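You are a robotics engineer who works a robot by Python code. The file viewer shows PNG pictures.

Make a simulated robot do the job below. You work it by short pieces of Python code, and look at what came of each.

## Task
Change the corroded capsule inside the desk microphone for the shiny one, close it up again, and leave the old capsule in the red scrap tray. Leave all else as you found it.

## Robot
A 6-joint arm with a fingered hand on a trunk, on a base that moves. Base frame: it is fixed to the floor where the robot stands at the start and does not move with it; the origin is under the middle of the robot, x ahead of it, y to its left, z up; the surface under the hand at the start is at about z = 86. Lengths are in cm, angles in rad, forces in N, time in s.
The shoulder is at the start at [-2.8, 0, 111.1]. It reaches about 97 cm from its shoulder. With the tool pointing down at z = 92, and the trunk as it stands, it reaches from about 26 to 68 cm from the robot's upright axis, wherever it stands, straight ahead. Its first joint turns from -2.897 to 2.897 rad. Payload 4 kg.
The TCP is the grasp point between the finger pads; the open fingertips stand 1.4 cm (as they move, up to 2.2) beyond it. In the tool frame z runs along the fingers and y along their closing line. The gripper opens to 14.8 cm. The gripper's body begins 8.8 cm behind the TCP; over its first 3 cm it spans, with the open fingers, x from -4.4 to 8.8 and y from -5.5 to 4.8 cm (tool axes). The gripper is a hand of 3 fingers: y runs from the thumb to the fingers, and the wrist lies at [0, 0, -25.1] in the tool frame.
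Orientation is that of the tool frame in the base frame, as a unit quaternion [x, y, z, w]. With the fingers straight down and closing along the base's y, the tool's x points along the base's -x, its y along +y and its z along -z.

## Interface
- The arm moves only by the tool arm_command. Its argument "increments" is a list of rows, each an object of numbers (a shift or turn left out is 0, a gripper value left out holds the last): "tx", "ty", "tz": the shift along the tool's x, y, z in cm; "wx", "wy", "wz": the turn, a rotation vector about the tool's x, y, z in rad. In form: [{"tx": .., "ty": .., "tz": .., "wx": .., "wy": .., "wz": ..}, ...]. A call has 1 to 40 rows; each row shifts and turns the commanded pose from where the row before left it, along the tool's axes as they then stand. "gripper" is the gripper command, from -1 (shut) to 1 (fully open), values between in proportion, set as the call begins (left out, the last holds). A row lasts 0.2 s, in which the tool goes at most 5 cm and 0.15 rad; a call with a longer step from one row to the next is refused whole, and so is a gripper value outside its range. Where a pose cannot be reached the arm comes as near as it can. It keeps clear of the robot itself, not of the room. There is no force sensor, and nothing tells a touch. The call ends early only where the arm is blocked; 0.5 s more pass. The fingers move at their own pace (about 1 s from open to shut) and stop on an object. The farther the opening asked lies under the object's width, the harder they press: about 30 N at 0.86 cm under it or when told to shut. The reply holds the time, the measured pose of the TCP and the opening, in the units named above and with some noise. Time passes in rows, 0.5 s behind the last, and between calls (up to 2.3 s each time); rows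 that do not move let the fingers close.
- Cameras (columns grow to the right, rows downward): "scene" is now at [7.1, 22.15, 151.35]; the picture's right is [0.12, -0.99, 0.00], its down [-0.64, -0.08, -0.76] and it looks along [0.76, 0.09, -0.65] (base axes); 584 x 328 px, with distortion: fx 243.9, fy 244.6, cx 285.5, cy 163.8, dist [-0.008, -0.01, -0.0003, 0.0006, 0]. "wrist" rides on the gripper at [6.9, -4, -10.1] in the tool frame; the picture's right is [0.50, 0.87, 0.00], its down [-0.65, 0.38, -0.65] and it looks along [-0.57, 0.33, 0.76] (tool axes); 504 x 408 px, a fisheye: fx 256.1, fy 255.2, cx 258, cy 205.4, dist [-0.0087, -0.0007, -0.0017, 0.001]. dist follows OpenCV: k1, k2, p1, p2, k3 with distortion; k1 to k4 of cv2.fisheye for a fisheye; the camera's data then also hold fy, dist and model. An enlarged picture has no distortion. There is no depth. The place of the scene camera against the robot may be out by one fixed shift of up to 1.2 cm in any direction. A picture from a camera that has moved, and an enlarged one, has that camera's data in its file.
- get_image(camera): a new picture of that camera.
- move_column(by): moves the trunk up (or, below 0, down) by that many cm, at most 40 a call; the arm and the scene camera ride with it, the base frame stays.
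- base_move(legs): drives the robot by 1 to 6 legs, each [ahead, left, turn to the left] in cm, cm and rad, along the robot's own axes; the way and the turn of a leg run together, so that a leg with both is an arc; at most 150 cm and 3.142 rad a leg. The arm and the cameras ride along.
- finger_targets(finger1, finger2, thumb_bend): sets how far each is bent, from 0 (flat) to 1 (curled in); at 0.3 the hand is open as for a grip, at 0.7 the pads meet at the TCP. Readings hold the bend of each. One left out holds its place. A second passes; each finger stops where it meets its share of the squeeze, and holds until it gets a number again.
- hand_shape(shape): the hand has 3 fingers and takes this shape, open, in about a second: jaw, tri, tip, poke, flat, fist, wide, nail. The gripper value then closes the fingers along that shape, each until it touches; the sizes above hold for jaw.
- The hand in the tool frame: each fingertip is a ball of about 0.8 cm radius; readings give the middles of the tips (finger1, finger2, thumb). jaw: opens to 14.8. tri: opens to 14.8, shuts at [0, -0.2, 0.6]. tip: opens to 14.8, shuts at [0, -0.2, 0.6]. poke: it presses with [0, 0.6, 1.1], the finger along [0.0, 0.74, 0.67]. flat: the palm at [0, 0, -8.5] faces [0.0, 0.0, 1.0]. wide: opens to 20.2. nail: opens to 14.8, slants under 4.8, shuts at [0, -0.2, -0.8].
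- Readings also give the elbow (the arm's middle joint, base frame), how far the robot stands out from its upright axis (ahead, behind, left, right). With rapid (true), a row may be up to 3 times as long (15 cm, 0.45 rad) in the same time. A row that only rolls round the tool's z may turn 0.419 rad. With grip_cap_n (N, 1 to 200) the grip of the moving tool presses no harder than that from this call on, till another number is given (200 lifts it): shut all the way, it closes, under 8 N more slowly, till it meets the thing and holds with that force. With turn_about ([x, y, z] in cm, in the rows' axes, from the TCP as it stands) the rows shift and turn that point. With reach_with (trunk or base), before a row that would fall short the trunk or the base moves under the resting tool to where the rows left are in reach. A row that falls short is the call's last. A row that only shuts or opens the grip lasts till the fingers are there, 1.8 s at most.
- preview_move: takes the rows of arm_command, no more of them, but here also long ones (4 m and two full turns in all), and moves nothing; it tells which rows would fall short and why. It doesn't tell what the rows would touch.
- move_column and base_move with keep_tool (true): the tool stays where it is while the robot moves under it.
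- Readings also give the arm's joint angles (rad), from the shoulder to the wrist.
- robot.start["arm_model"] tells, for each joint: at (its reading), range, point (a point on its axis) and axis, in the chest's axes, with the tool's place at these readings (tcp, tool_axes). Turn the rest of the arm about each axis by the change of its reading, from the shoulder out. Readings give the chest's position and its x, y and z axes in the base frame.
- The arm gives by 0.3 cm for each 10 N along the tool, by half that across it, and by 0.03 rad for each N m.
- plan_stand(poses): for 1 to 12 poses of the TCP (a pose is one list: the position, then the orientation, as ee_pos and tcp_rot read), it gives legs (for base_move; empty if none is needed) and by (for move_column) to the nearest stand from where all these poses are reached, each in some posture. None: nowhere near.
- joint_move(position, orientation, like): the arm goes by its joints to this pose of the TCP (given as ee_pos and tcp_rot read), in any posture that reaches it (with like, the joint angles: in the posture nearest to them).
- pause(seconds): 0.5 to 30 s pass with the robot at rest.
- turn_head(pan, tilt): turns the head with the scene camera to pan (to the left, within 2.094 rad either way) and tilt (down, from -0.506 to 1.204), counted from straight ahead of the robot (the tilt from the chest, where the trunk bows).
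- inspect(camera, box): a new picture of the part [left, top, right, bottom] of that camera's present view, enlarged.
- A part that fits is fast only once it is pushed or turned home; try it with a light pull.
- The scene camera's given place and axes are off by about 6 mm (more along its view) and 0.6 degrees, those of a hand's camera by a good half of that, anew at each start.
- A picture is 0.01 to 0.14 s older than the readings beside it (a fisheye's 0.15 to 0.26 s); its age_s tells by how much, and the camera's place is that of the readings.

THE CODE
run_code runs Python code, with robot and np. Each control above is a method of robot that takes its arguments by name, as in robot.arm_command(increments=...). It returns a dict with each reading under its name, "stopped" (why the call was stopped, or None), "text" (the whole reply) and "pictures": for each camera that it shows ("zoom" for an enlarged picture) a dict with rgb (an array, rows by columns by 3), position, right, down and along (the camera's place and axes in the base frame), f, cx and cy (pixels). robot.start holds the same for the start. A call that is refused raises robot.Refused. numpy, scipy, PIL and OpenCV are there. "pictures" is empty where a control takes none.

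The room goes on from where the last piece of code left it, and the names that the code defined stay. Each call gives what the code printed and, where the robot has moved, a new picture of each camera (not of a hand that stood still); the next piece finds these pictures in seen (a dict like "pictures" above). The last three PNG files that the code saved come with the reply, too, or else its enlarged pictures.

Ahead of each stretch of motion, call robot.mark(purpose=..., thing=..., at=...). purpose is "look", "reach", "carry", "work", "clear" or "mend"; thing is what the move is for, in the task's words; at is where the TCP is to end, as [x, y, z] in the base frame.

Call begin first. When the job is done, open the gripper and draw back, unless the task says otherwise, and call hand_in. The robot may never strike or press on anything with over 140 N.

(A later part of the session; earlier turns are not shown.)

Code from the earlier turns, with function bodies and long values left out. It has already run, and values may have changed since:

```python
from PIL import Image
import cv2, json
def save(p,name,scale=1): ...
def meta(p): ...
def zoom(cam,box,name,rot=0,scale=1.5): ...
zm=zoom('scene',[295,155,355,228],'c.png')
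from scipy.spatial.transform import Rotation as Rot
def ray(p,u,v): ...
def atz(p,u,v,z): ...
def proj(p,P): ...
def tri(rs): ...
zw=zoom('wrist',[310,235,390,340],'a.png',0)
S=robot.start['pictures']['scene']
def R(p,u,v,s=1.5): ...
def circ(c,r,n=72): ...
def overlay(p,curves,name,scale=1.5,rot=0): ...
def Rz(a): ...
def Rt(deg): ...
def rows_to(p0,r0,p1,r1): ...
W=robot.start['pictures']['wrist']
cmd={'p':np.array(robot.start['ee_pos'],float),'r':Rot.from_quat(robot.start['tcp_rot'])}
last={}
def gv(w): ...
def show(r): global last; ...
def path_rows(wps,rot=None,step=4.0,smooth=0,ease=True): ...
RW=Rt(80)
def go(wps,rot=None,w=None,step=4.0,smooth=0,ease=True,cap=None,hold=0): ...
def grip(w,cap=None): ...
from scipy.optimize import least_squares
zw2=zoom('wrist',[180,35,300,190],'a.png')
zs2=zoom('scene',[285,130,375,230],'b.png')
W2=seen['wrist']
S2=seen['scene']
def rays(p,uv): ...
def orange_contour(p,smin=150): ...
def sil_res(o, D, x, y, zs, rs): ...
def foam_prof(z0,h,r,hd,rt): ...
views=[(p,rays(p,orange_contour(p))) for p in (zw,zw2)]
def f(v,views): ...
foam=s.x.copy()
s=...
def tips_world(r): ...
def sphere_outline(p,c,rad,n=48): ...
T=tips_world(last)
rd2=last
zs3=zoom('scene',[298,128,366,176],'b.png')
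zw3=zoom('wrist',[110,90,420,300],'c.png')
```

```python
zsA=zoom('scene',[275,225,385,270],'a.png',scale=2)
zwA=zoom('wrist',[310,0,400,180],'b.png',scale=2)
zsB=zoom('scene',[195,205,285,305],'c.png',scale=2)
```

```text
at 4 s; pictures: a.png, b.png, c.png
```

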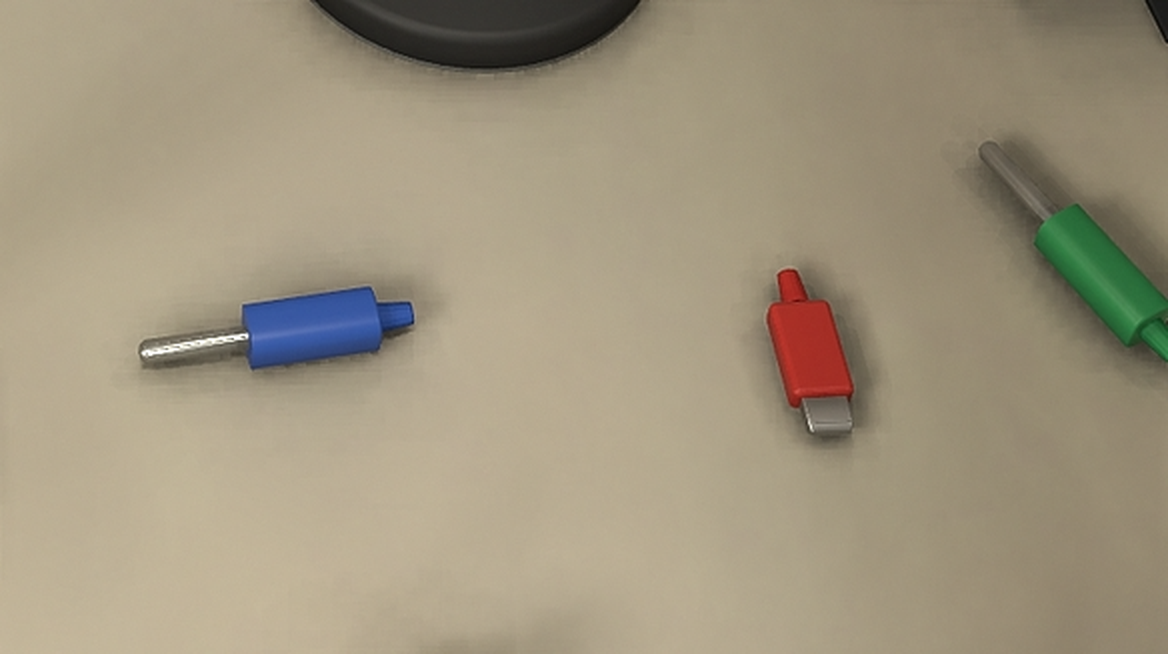

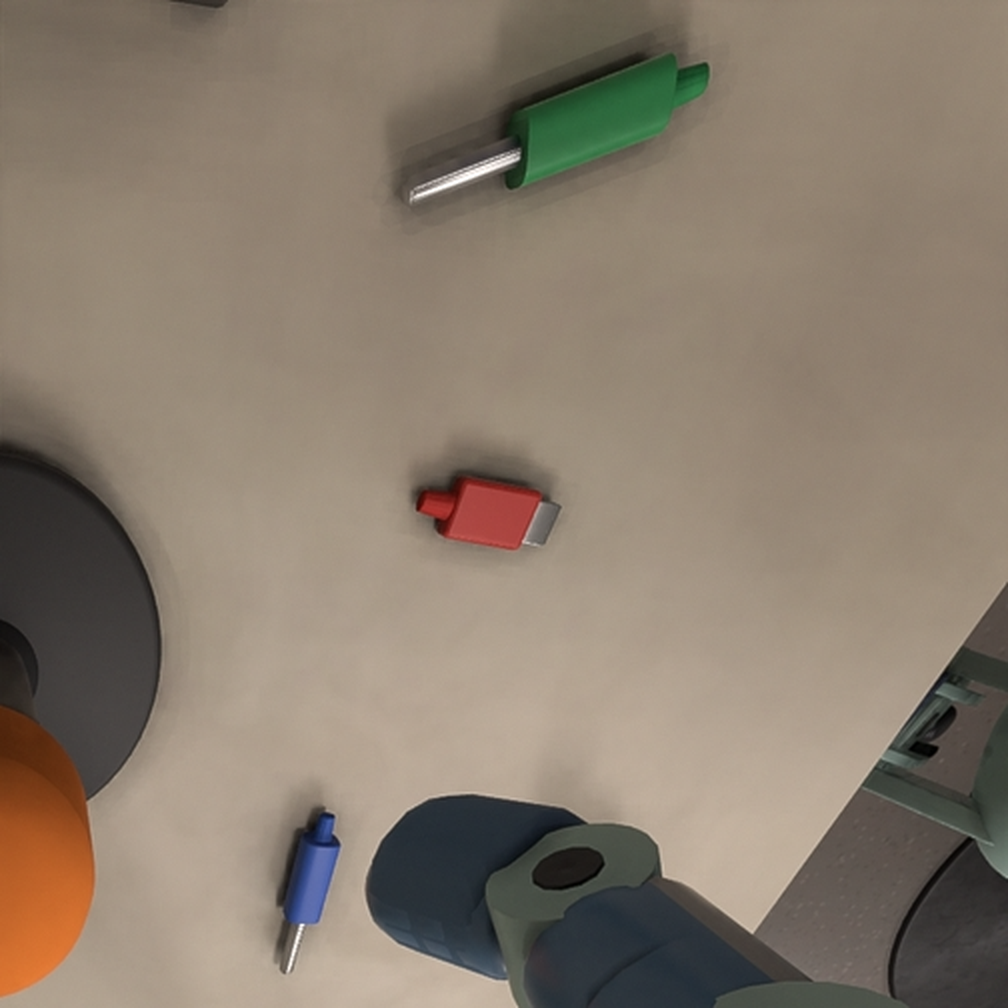

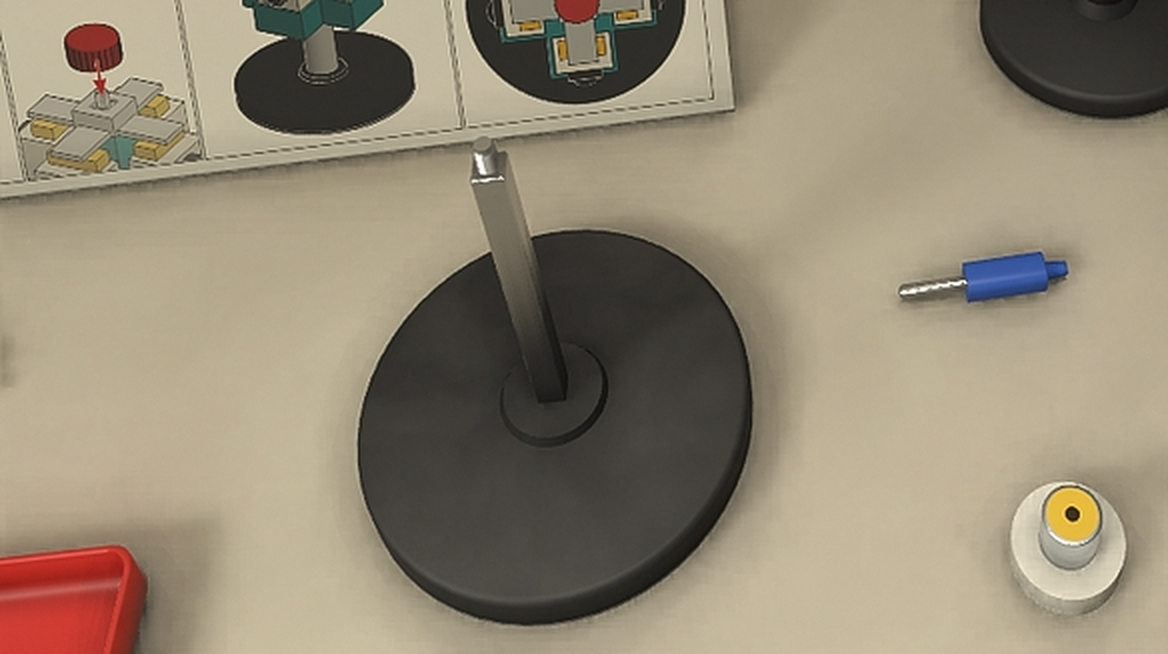

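```python
zwB=zoom('wrist',[245,185,375,325],'a.png',scale=2)
im=np.asarray(W['rgb']).astype(np.uint8)[180:340,300:460]
Image.fromarray(im).resize((960,960),Image.BICUBIC).save('b.png')
zsC=zoom('scene',[105,275,190,328],'c.png',scale=2)
```

```text
at 4 s; pictures: a.png, b.png, c.png
```

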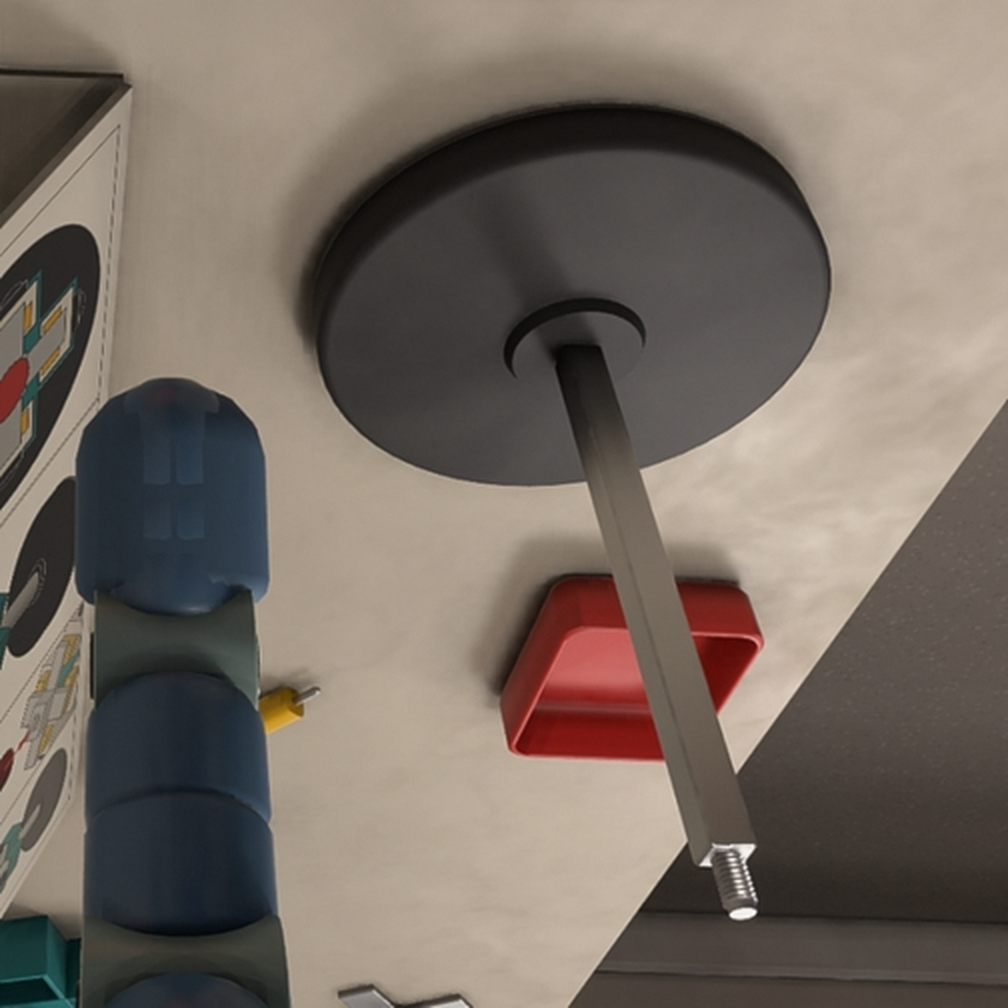

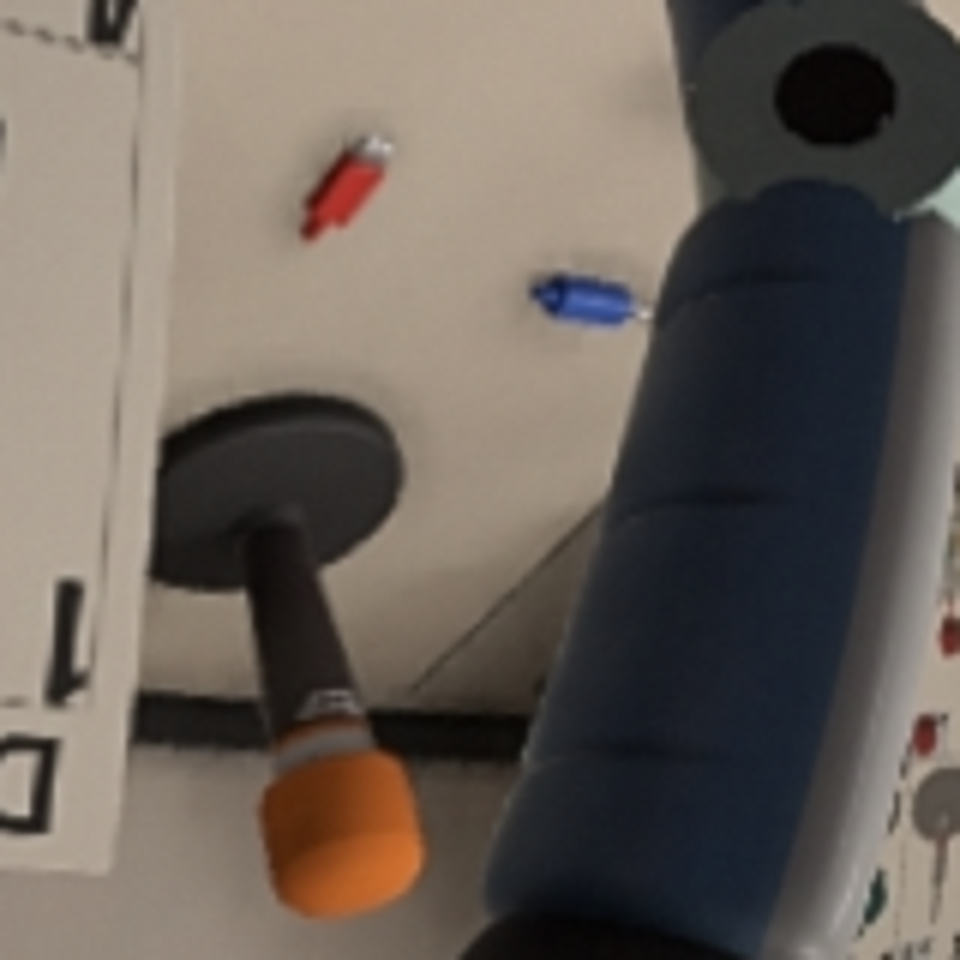

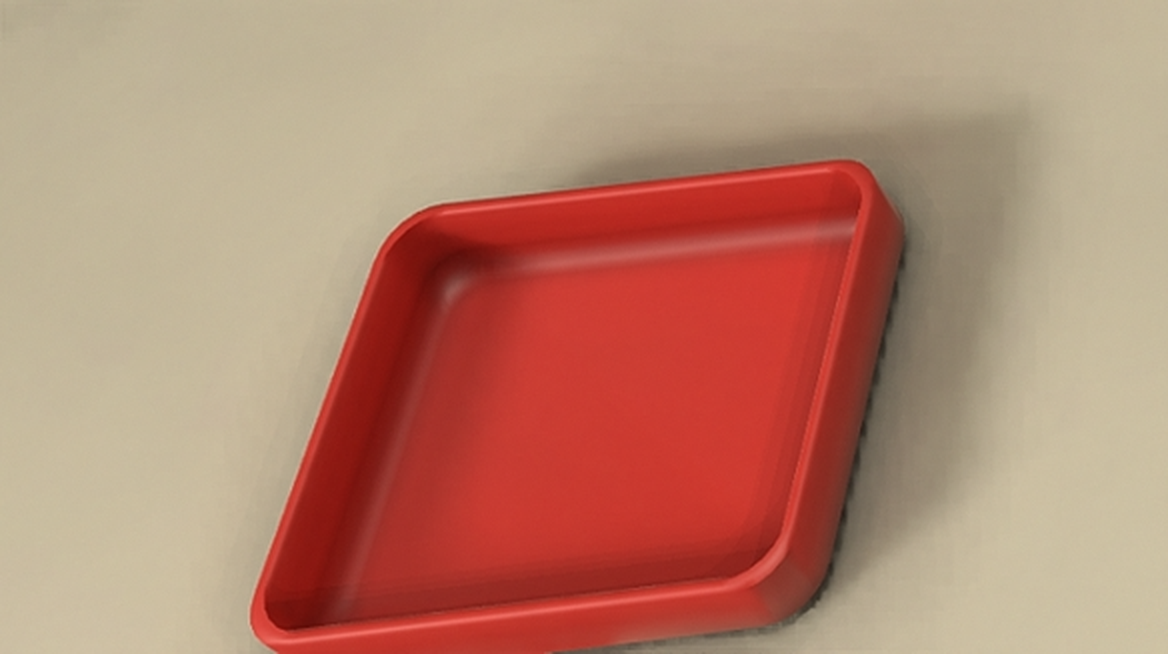

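```python
def camR(p):
    M=np.stack([p['right'],p['down'],p['along']],1); U,_,Vt=np.linalg.svd(M); return U@Vt
def camdir(p,u,v,s=1):
    return camR(p).T@ray(p,(u+0.5)/s-0.5,(v+0.5)/s-0.5)[1]
OBS=[]  # (view,pic,dir_cam,pointname,sigma_rad)
def add(view,p,u,v,s,name,sig=0.001): OBS.append((view,p,camdir(p,u,v,s),name,sig))
for n,a,b in [('btail',(413,312),(328,815)),('btip',(139,353),(286,973)),('rtail',(787,272),(418,501)),('rtip',(829,430),(553,524)),('gtip',(984,146),(405,192))]:
    add('S',zsA,*a,2,n); add('W2',zwA,*b,2,n,0.002)
add('S',zsB,484,145,2,'post'); add('W2',zwB,742,913,2,'post')
add('S',zsB,553,391,2,'postbase',0.0015); add('W2',zwB,575,352,2,'postbase',0.003)
add('S',zsB,733,107,2,'cardc'); add('W2',zwB,130,86,2,'cardc',0.002)
add('S',zsB,714,98,2,'cardi'); add('W2',zwB,120,125,2,'cardi',0.002)
add('W1',W,300*6+307,180*6+237,6,'rtail',0.003); add('W1',W,300*6+379,180*6+143,6,'rtip',0.003); add('W1',W,300*6+535,180*6+294,6,'btail',0.003)
add('W1',zw,462,389,1.5,'cardback',0.002)
add('S',S,443,189,1,'c1',0.004); add('W1',W,318,325,1,'c1',0.004)
add('S',S,435,308,1,'c2',0.004); add('W1',W,330,109,1,'c2',0.004)
OBS=[o for o in OBS if o[3]!='cardback']
KNOWN={'f1_2':('W2',rd2['fingertips'][0]),'f2_2':('W2',rd2['fingertips'][1]),'th_2':('W2',rd2['fingertips'][2])}
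add('W2',zw3,215,378,2,'th_2',0.007); add('W2',zw3,779,375,2,'f1_2',0.007); add('W2',zw3,493,685,2,'f2_2',0.005)
add('S',zs3,290,410,2,'f2_2',0.0015); add('S',zs3,613,198,2,'th_2',0.0015); add('S',zs3,804,510,2,'f1_2',0.0015)
READ={'W1':robot.start,'W2':rd2}
SIL=[('W1',zw,orange_contour(zw)),('W2',zw2,orange_contour(zw2)),('S',zm,orange_contour(zm))]
SIL=[(v,p,rays(p,c)@camR(p)) for v,p,c in SIL]
def foam_prof(z0,h,r,hd,rt):
    a=np.linspace(0,np.pi/2,25)
    zs=np.r_[np.linspace(z0,z0+h-hd,150), z0+h-hd+hd*np.sin(a)]
    rs=np.r_[np.full(150,r), rt+(r-rt)*np.cos(a)]
    return zs,rs
def pose(view,p,cal):
    Rc=camR(p); o=np.array(p['position'],float)
    k='S' if view[0]=='S' else 'W'
    o=o+Rc@cal[k][:3]; Rc=Rc@Rot.from_rotvec(cal[k][3:]).as_matrix()
    if view in cal and k=='W':
        t=np.array(READ[view]['ee_pos']); Rv=Rot.from_rotvec(cal[view][3:]).as_matrix()
        o=t+cal[view][:3]+Rv@(o-t); Rc=Rv@Rc
    return o,Rc
def bundle():
    names=sorted({o[3] for o in OBS if o[3] not in KNOWN}); vs=list(READ)
    P0=[tri([(np.array(o[1]['position']),camR(o[1])@o[2]) for o in OBS if o[3]==n])[0] for n in names]
    x0=np.r_[np.zeros(12+6*len(vs)),[61,18.8,100.4,5,2.95,1.5,1.0],np.ravel(P0)]
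    def unpack(x):
        cal={'S':x[:6],'W':x[6:12]}
        for i,v in enumerate(vs): cal[v]=x[12+6*i:18+6*i]
        k=12+6*len(vs); return cal,x[k:k+7],dict(zip(names,x[k+7:].reshape(-1,3)))
    def F(x):
        cal,fo,P=unpack(x); res=[cal['S'][:3]/0.9,cal['S'][3:]/0.008,cal['W'][:3]/0.3,cal['W'][3:]/0.005]
        for v in vs: res+=[cal[v][:3]/0.05,cal[v][3:]/0.002]
        for n,(v,t) in KNOWN.items():
            P[n]=np.array(READ[v]['ee_pos'])+cal[v][:3]+(Rot.from_rotvec(cal[v][3:])*Rot.from_quat(READ[v]['tcp_rot'])).apply(t)
        for v,p,d,n,sg in OBS:
            o,Rc=pose(v,p,cal); e=Rc.T@(P[n]-o); e/=np.linalg.norm(e); res.append((e-d)/sg)
        zs,rs=foam_prof(*fo[2:])
        for v,p,D in SIL:
            o,Rc=pose(v,p,cal); res.append(sil_res(o,D@Rc.T,fo[0],fo[1],zs,rs)/0.2)
        return np.concatenate(res)
    s=least_squares(F,x0,loss='soft_l1',x_scale='jac'); C=np.linalg.pinv(s.jac.T@s.jac)
    return unpack(s.x),unpack(np.sqrt(np.diag(C))),s
(CAL,foam,PTS),sd,s=bundle()
np.set_printoptions(precision=3,suppress=True)
print(CAL,foam,PTS,sep='\n'); print(sd[0],sd[1]); print(s.cost,len(s.fun))
def fix(p,view):
    o,Rc=pose(view,p,CAL); q=dict(p); q.update(position=o,right=Rc[:,0],down=Rc[:,1],along=Rc[:,2]); return q
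def fo_c(fo): 
    zs,rs=foam_prof(*fo[2:]); return [circ((fo[0],fo[1],zs[i]),rs[i]) for i in (0,149,160,168,174)]
overlay(fix(zw2,'W2'),fo_c(foam),'a.png'); overlay(fix(zm,'S'),fo_c(foam),'b.png'); overlay(fix(zw,'W1'),fo_c(foam),'c.png')
```

```text
{'S': array([ 0.201,  0.244,  0.862, -0.001, -0.021, -0.003]), 'W': array([-0.272, -0.032, -0.266, -0.001, -0.012,  0.004]), 'W1': array([ 0.012,  0.008, -0.012, -0.002, -0.001,  0.001]), 'W2': array([-0.013, -0.008,  0.014,  0.   ,  0.002, -0.002])}
[ 61.731  18.681 100.198   4.769   2.813   1.564   1.342]
{'btail': array([47.097, 19.755, 86.24 ]), 'btip': array([44.91 , 27.058, 86.187]), 'c1': array([ 48.01,  -6.13, 112.51]), 'c2': array([33.377, -9.782, 86.668]), 'cardc': array([53.832, 36.415, 86.053]), 'cardi': array([53.795, 37.33 , 86.698]), 'gtip': array([54.566,  3.537, 86.212]), 'post': array([ 37.579,  40.275, 105.096]), 'postbase': array([37.674, 40.458, 87.95 ]), 'rtail': array([49.855,  9.45 , 85.895]), 'rtip': array([45.2  ,  8.572, 85.913])}
{'S': array([0.563, 0.383, 0.347, 0.005, 0.008, 0.004]), 'W': array([0.102, 0.082, 0.132, 0.003, 0.004, 0.004]), 'W1': array([0.052, 0.051, 0.051, 0.003, 0.002, 0.002]), 'W2': array([0.052, 0.051, 0.052, 0.002, 0.003, 0.004])} [0.095 0.1   0.145 0.121 0.025 0.195 0.448]
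26.570992725373706 441
at 4 s; pictures: a.png, b.png, c.png
```

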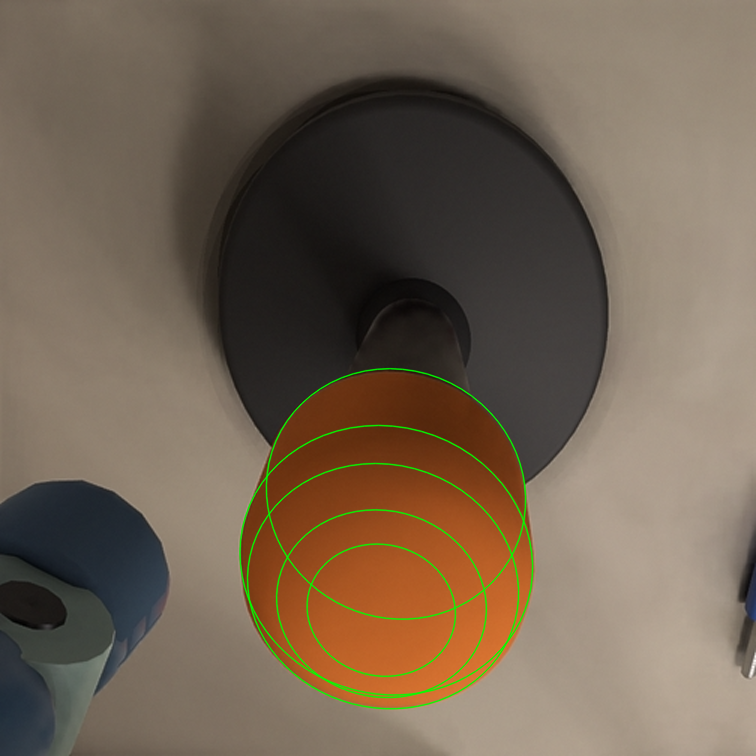

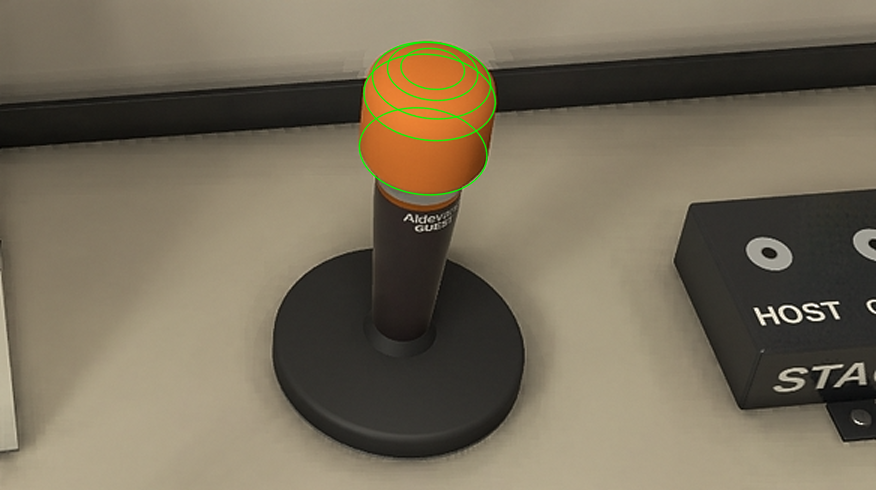

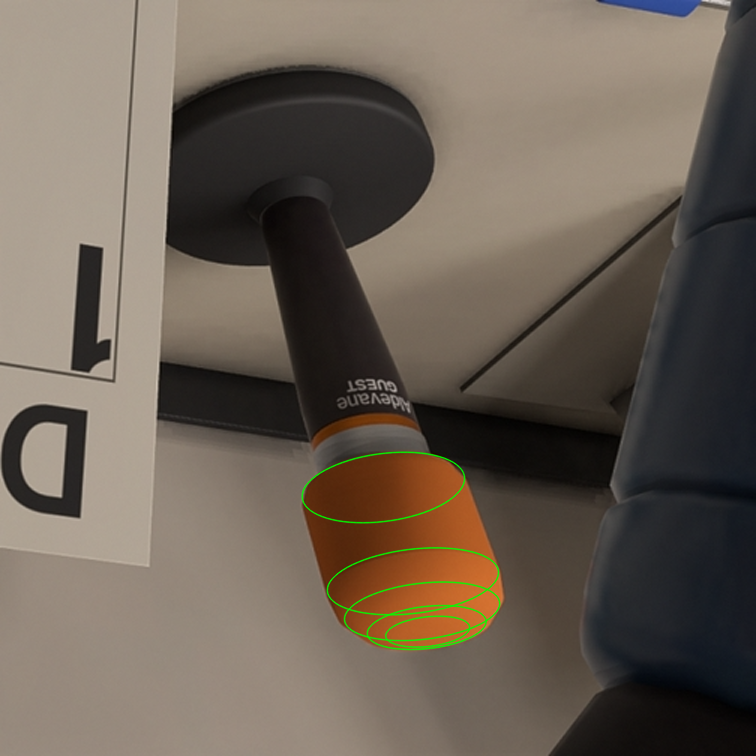

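```python
MX,MY=61.73,18.68
robot.mark(purpose='reach',thing='orange foam cover of the desk microphone',at=[MX,MY,102.6])
r=go([(MX,MY,107.5),(MX,MY,102.6)],w=8.0,step=2.5,smooth=1)
rd3=r
zw4=zoom('wrist',[150,110,370,330],'a.png',scale=2)
zs4=zoom('scene',[295,140,355,200],'b.png',scale=2)
READ['W3']=rd3
q=fix(zw4,'Wn'); overlay(q,fo_c(foam)[:2],'a.png',2)
```

```text
t 5.2 pos [61.7, 18.6, 102.48] rot [-0.642, 0.767, -0.002, 0.0] w 7.89 bend [0.49, 0.49, 0.48] stopped None
   cmd [ 61.73  18.68 102.6 ] tips [[4.12, 2.32, 0.59], [-4.12, 2.42, 0.59], [0.04, -4.76, 0.53]] q [-0.295, 0.799, 0.0, 0.813, -0.047, 1.391, -2.662]
at 5 s; pictures: scene, wrist, b.png, a.png
```

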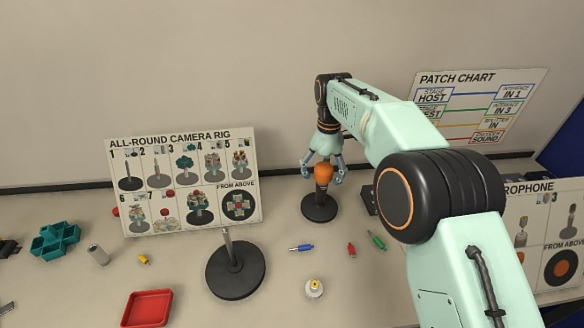

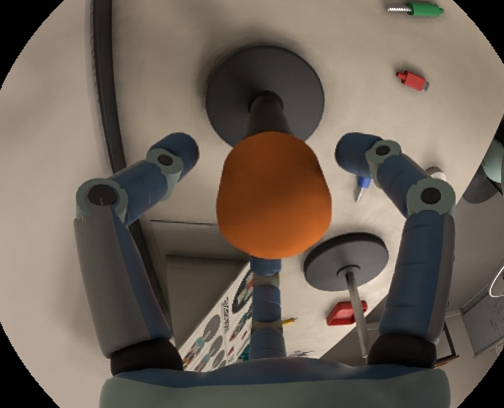

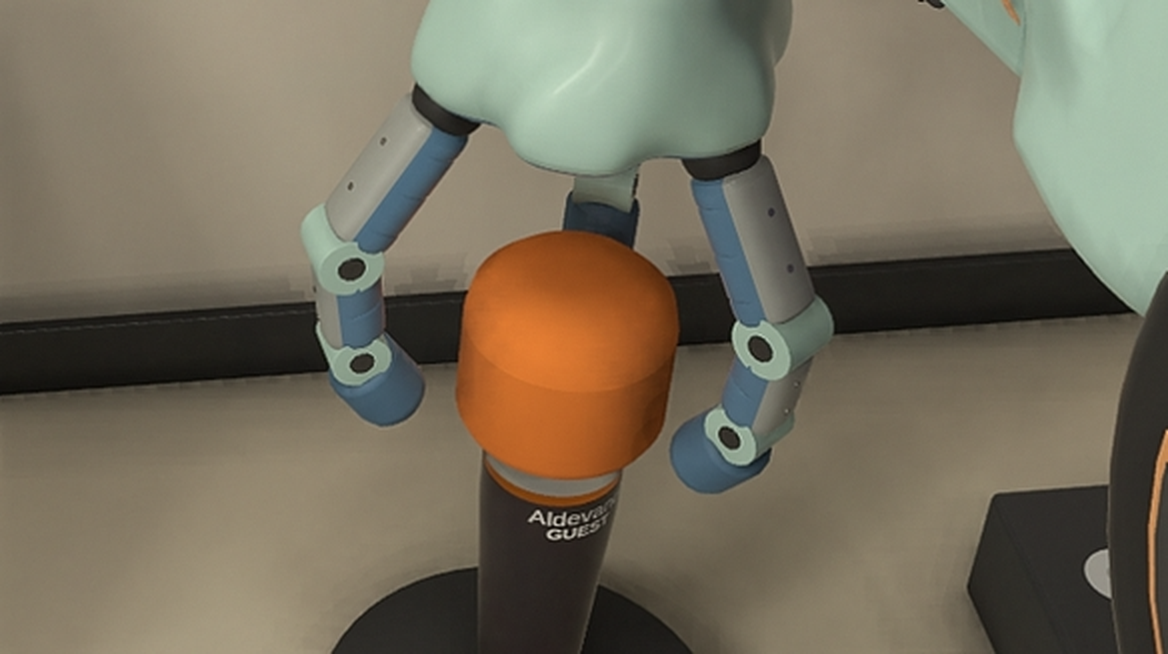

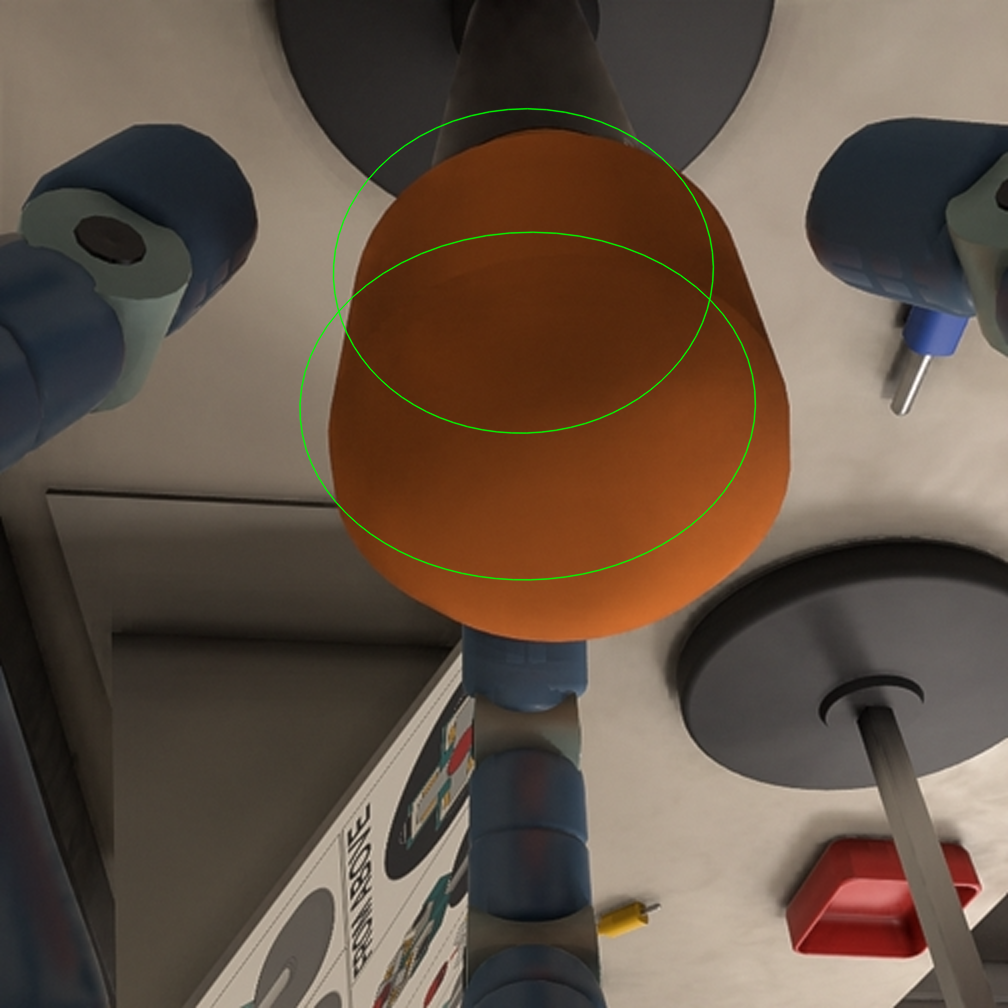

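```python
q=fix(zs4,'S'); T=tips_world(rd3)
overlay(q,fo_c(foam)[:3]+[sphere_outline(q,t,1.0) for t in T],'a.png',2)
zw5=zoom('wrist',[130,20,420,310],'b.png',scale=2)
q=fix(zw5,'Wn')
overlay(q,fo_c(foam)[:2]+[sphere_outline(q,t,1.0) for t in T]+[circ((MX,MY,87.2),6.0)]+[PTS[k][None] for k in ('btip','rtail','rtip','postbase','cardc')],'b.png',2)
print(meta(zw5)); print(meta(zw4)); print(meta(zs4))
```

```text
{'position': array([ 64.42,  11.17, 112.64]), 'right': array([-0.941, -0.339, -0.   ]), 'down': array([-0.257,  0.713,  0.652]), 'along': array([-0.221,  0.613, -0.758]), 'f': 303.4, 'cx': 211.6, 'cy': 341.5, 'age_s': 0.233}
{'position': array([ 64.42,  11.17, 112.64]), 'right': array([-0.941, -0.339, -0.   ]), 'down': array([-0.257,  0.713,  0.652]), 'along': array([-0.221,  0.613, -0.758]), 'f': 499.0, 'cx': 246.5, 'cy': 213.7, 'age_s': 0.233}
{'position': array([  7.1 ,  22.16, 151.35]), 'right': array([ 0.117, -0.993,  0.   ]), 'down': array([-0.641, -0.075, -0.764]), 'along': array([ 0.758,  0.089, -0.646]), 'f': 1334.4, 'cx': 75.8, 'cy': 129.5, 'age_s': 0.043}
at 5 s; pictures: a.png, b.png
```

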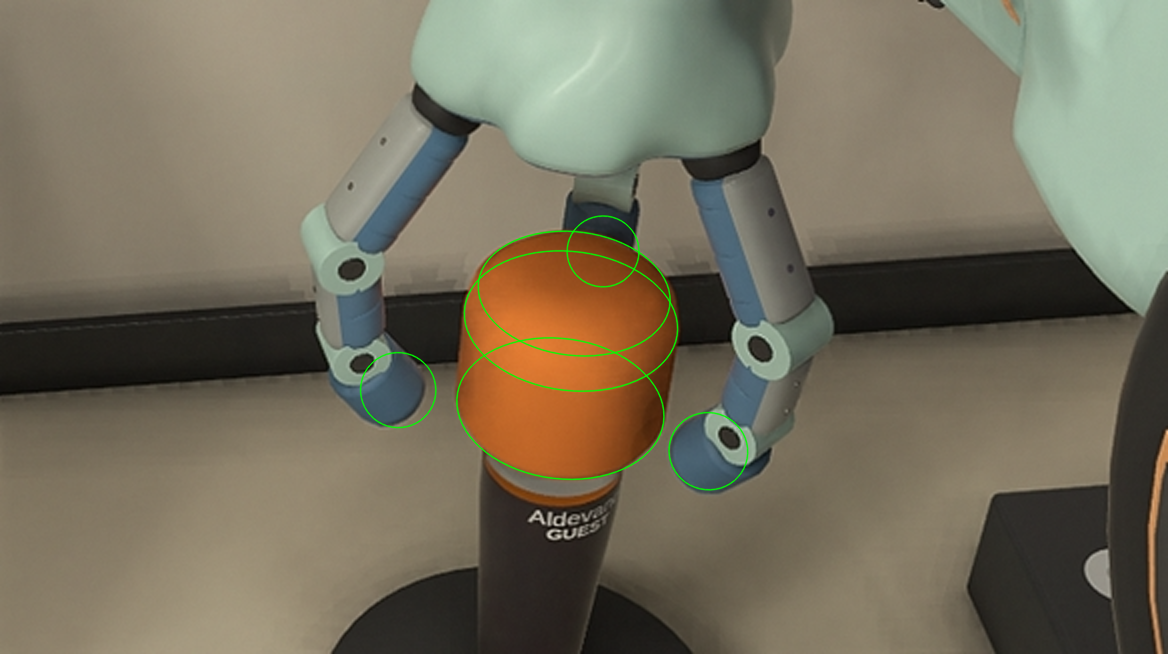

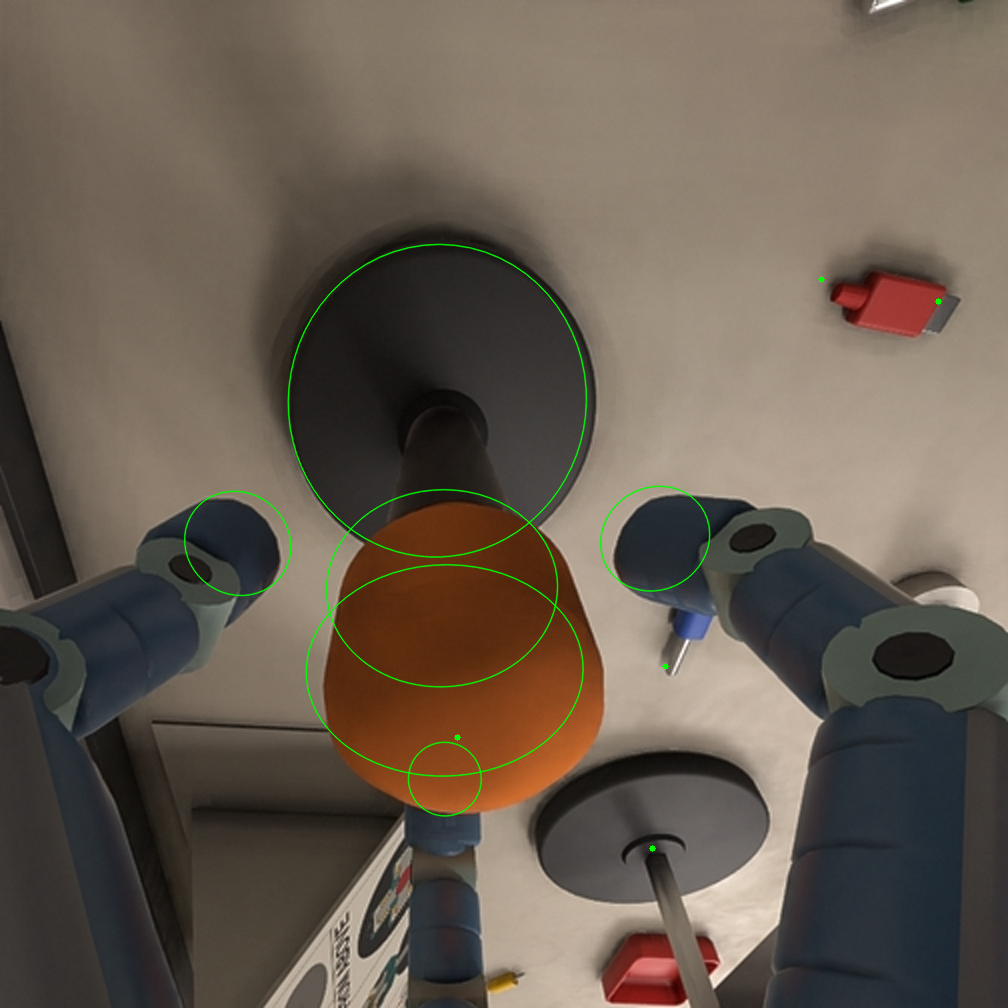

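```python
r=robot.inspect(camera='wrist',box=[150,110,370,330]); z=r['pictures']['zoom']
print({k:v for k,v in r.items() if k not in('pictures',)})
print(meta(z))
print(orange_contour(z).mean(0),orange_contour(zw4).mean(0))
d=np.abs(z['rgb'].astype(int)-zw4['rgb'].astype(int)); print(d.mean(),d.max())
zwC=zoom('wrist',[375,0,450,100],'a.png',scale=2)
zwD=zoom('wrist',[275,160,405,380],'b.png',scale=2)
zwE=zoom('wrist',[195,35,335,160],'c.png',scale=2)
```

```text
{'stopped': None, 'text': '1.95 times; it has an f, cx and cy of its own', '1.95 times; it has an f, cx and cy of its own': ''}
{'position': array([ 64.42,  11.17, 112.64]), 'right': array([-0.941, -0.339, -0.   ]), 'down': array([-0.257,  0.713,  0.652]), 'along': array([-0.221,  0.613, -0.758]), 'f': 499.0, 'cx': 246.5, 'cy': 213.7, 'age_s': 0.233}
[277.021 195.649] [277.191 195.961]
1.5859040375409423 7
at 5 s; pictures: a.png, b.png, c.png
```

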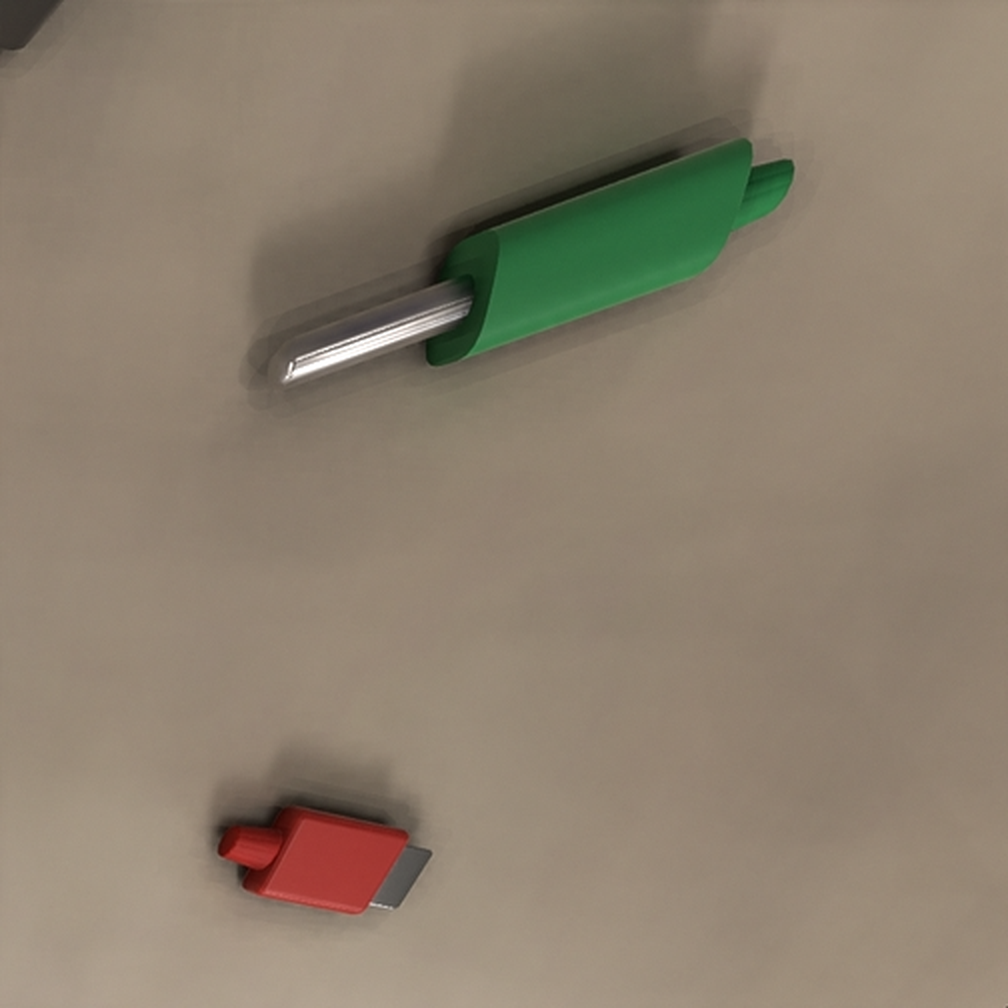

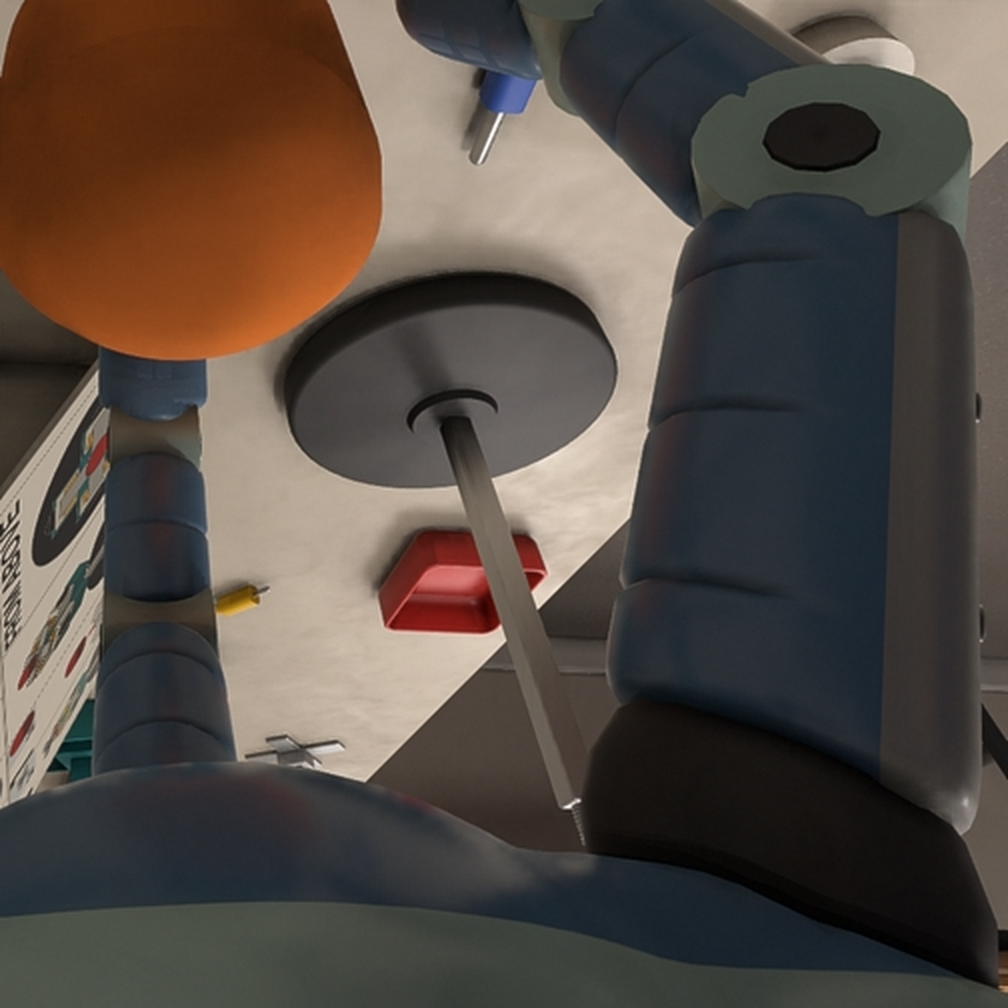

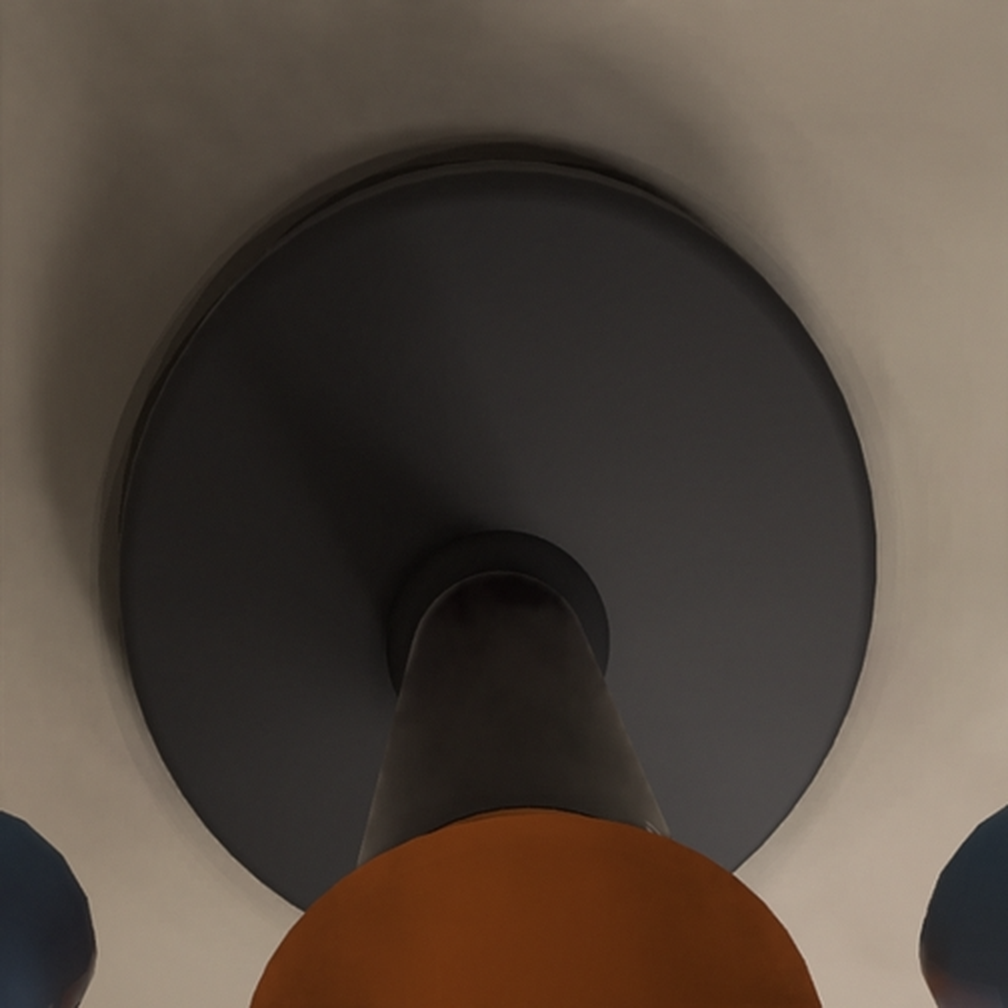

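```python
r=robot.pause(seconds=0.5); show(r); rd4=r
zw6=zoom('wrist',[150,110,370,330],'a.png',scale=2)
print(meta(zw6))
print(orange_contour(zw6).mean(0),orange_contour(zw4).mean(0))
overlay(fix(zw6,'Wn'),fo_c(foam)[:2],'a.png',2)
```

```text
t 5.7 pos [61.71, 18.59, 102.51] rot [-0.642, 0.767, -0.002, 0.0] w 7.89 bend [0.49, 0.49, 0.48] stopped None
   cmd [ 61.73  18.68 102.6 ] tips [[4.12, 2.32, 0.59], [-4.12, 2.42, 0.59], [0.04, -4.76, 0.53]] q [-0.295, 0.799, 0.0, 0.813, -0.047, 1.389, -2.662]
{'position': array([ 64.42,  11.15, 112.67]), 'right': array([-0.941, -0.339, -0.001]), 'down': array([-0.258,  0.713,  0.652]), 'along': array([-0.22 ,  0.614, -0.758]), 'f': 499.0, 'cx': 246.5, 'cy': 213.7, 'age_s': 0.212}
[279.027 203.928] [277.191 195.961]
at 6 s; pictures: scene, wrist, a.png
```

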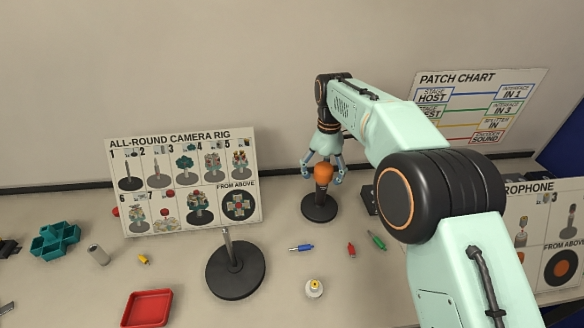

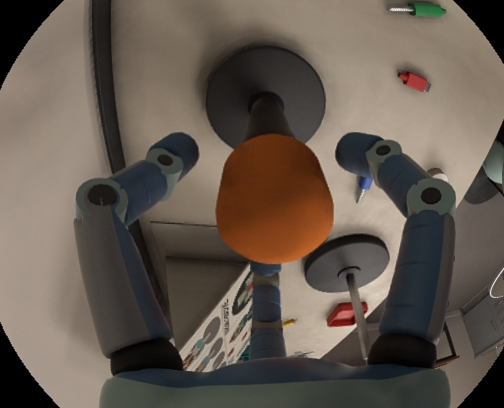

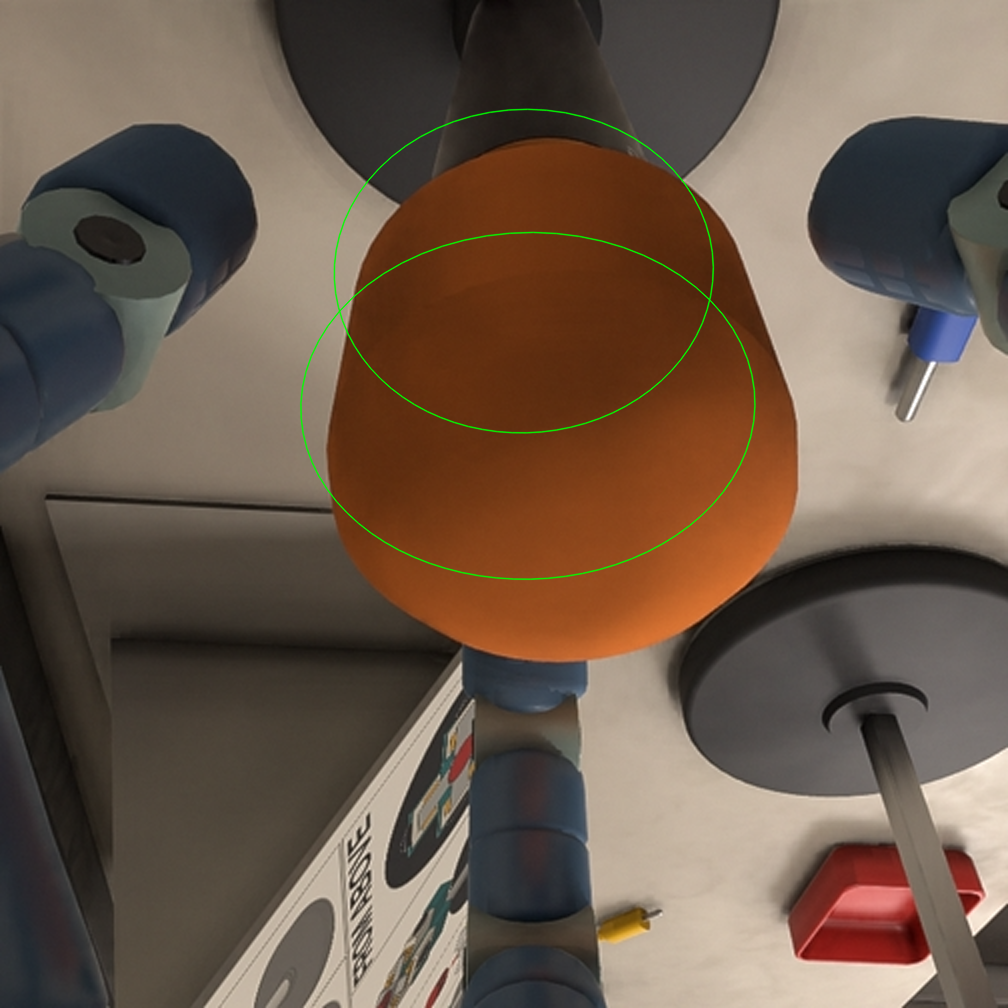

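```python
zwC=zoom('wrist',[375,0,450,100],'a.png',scale=2)
zwD=zoom('wrist',[275,160,405,380],'b.png',scale=2)
zwE=zoom('wrist',[195,35,335,160],'c.png',scale=2)
```

```text
at 6 s; pictures: a.png, b.png, c.png
```

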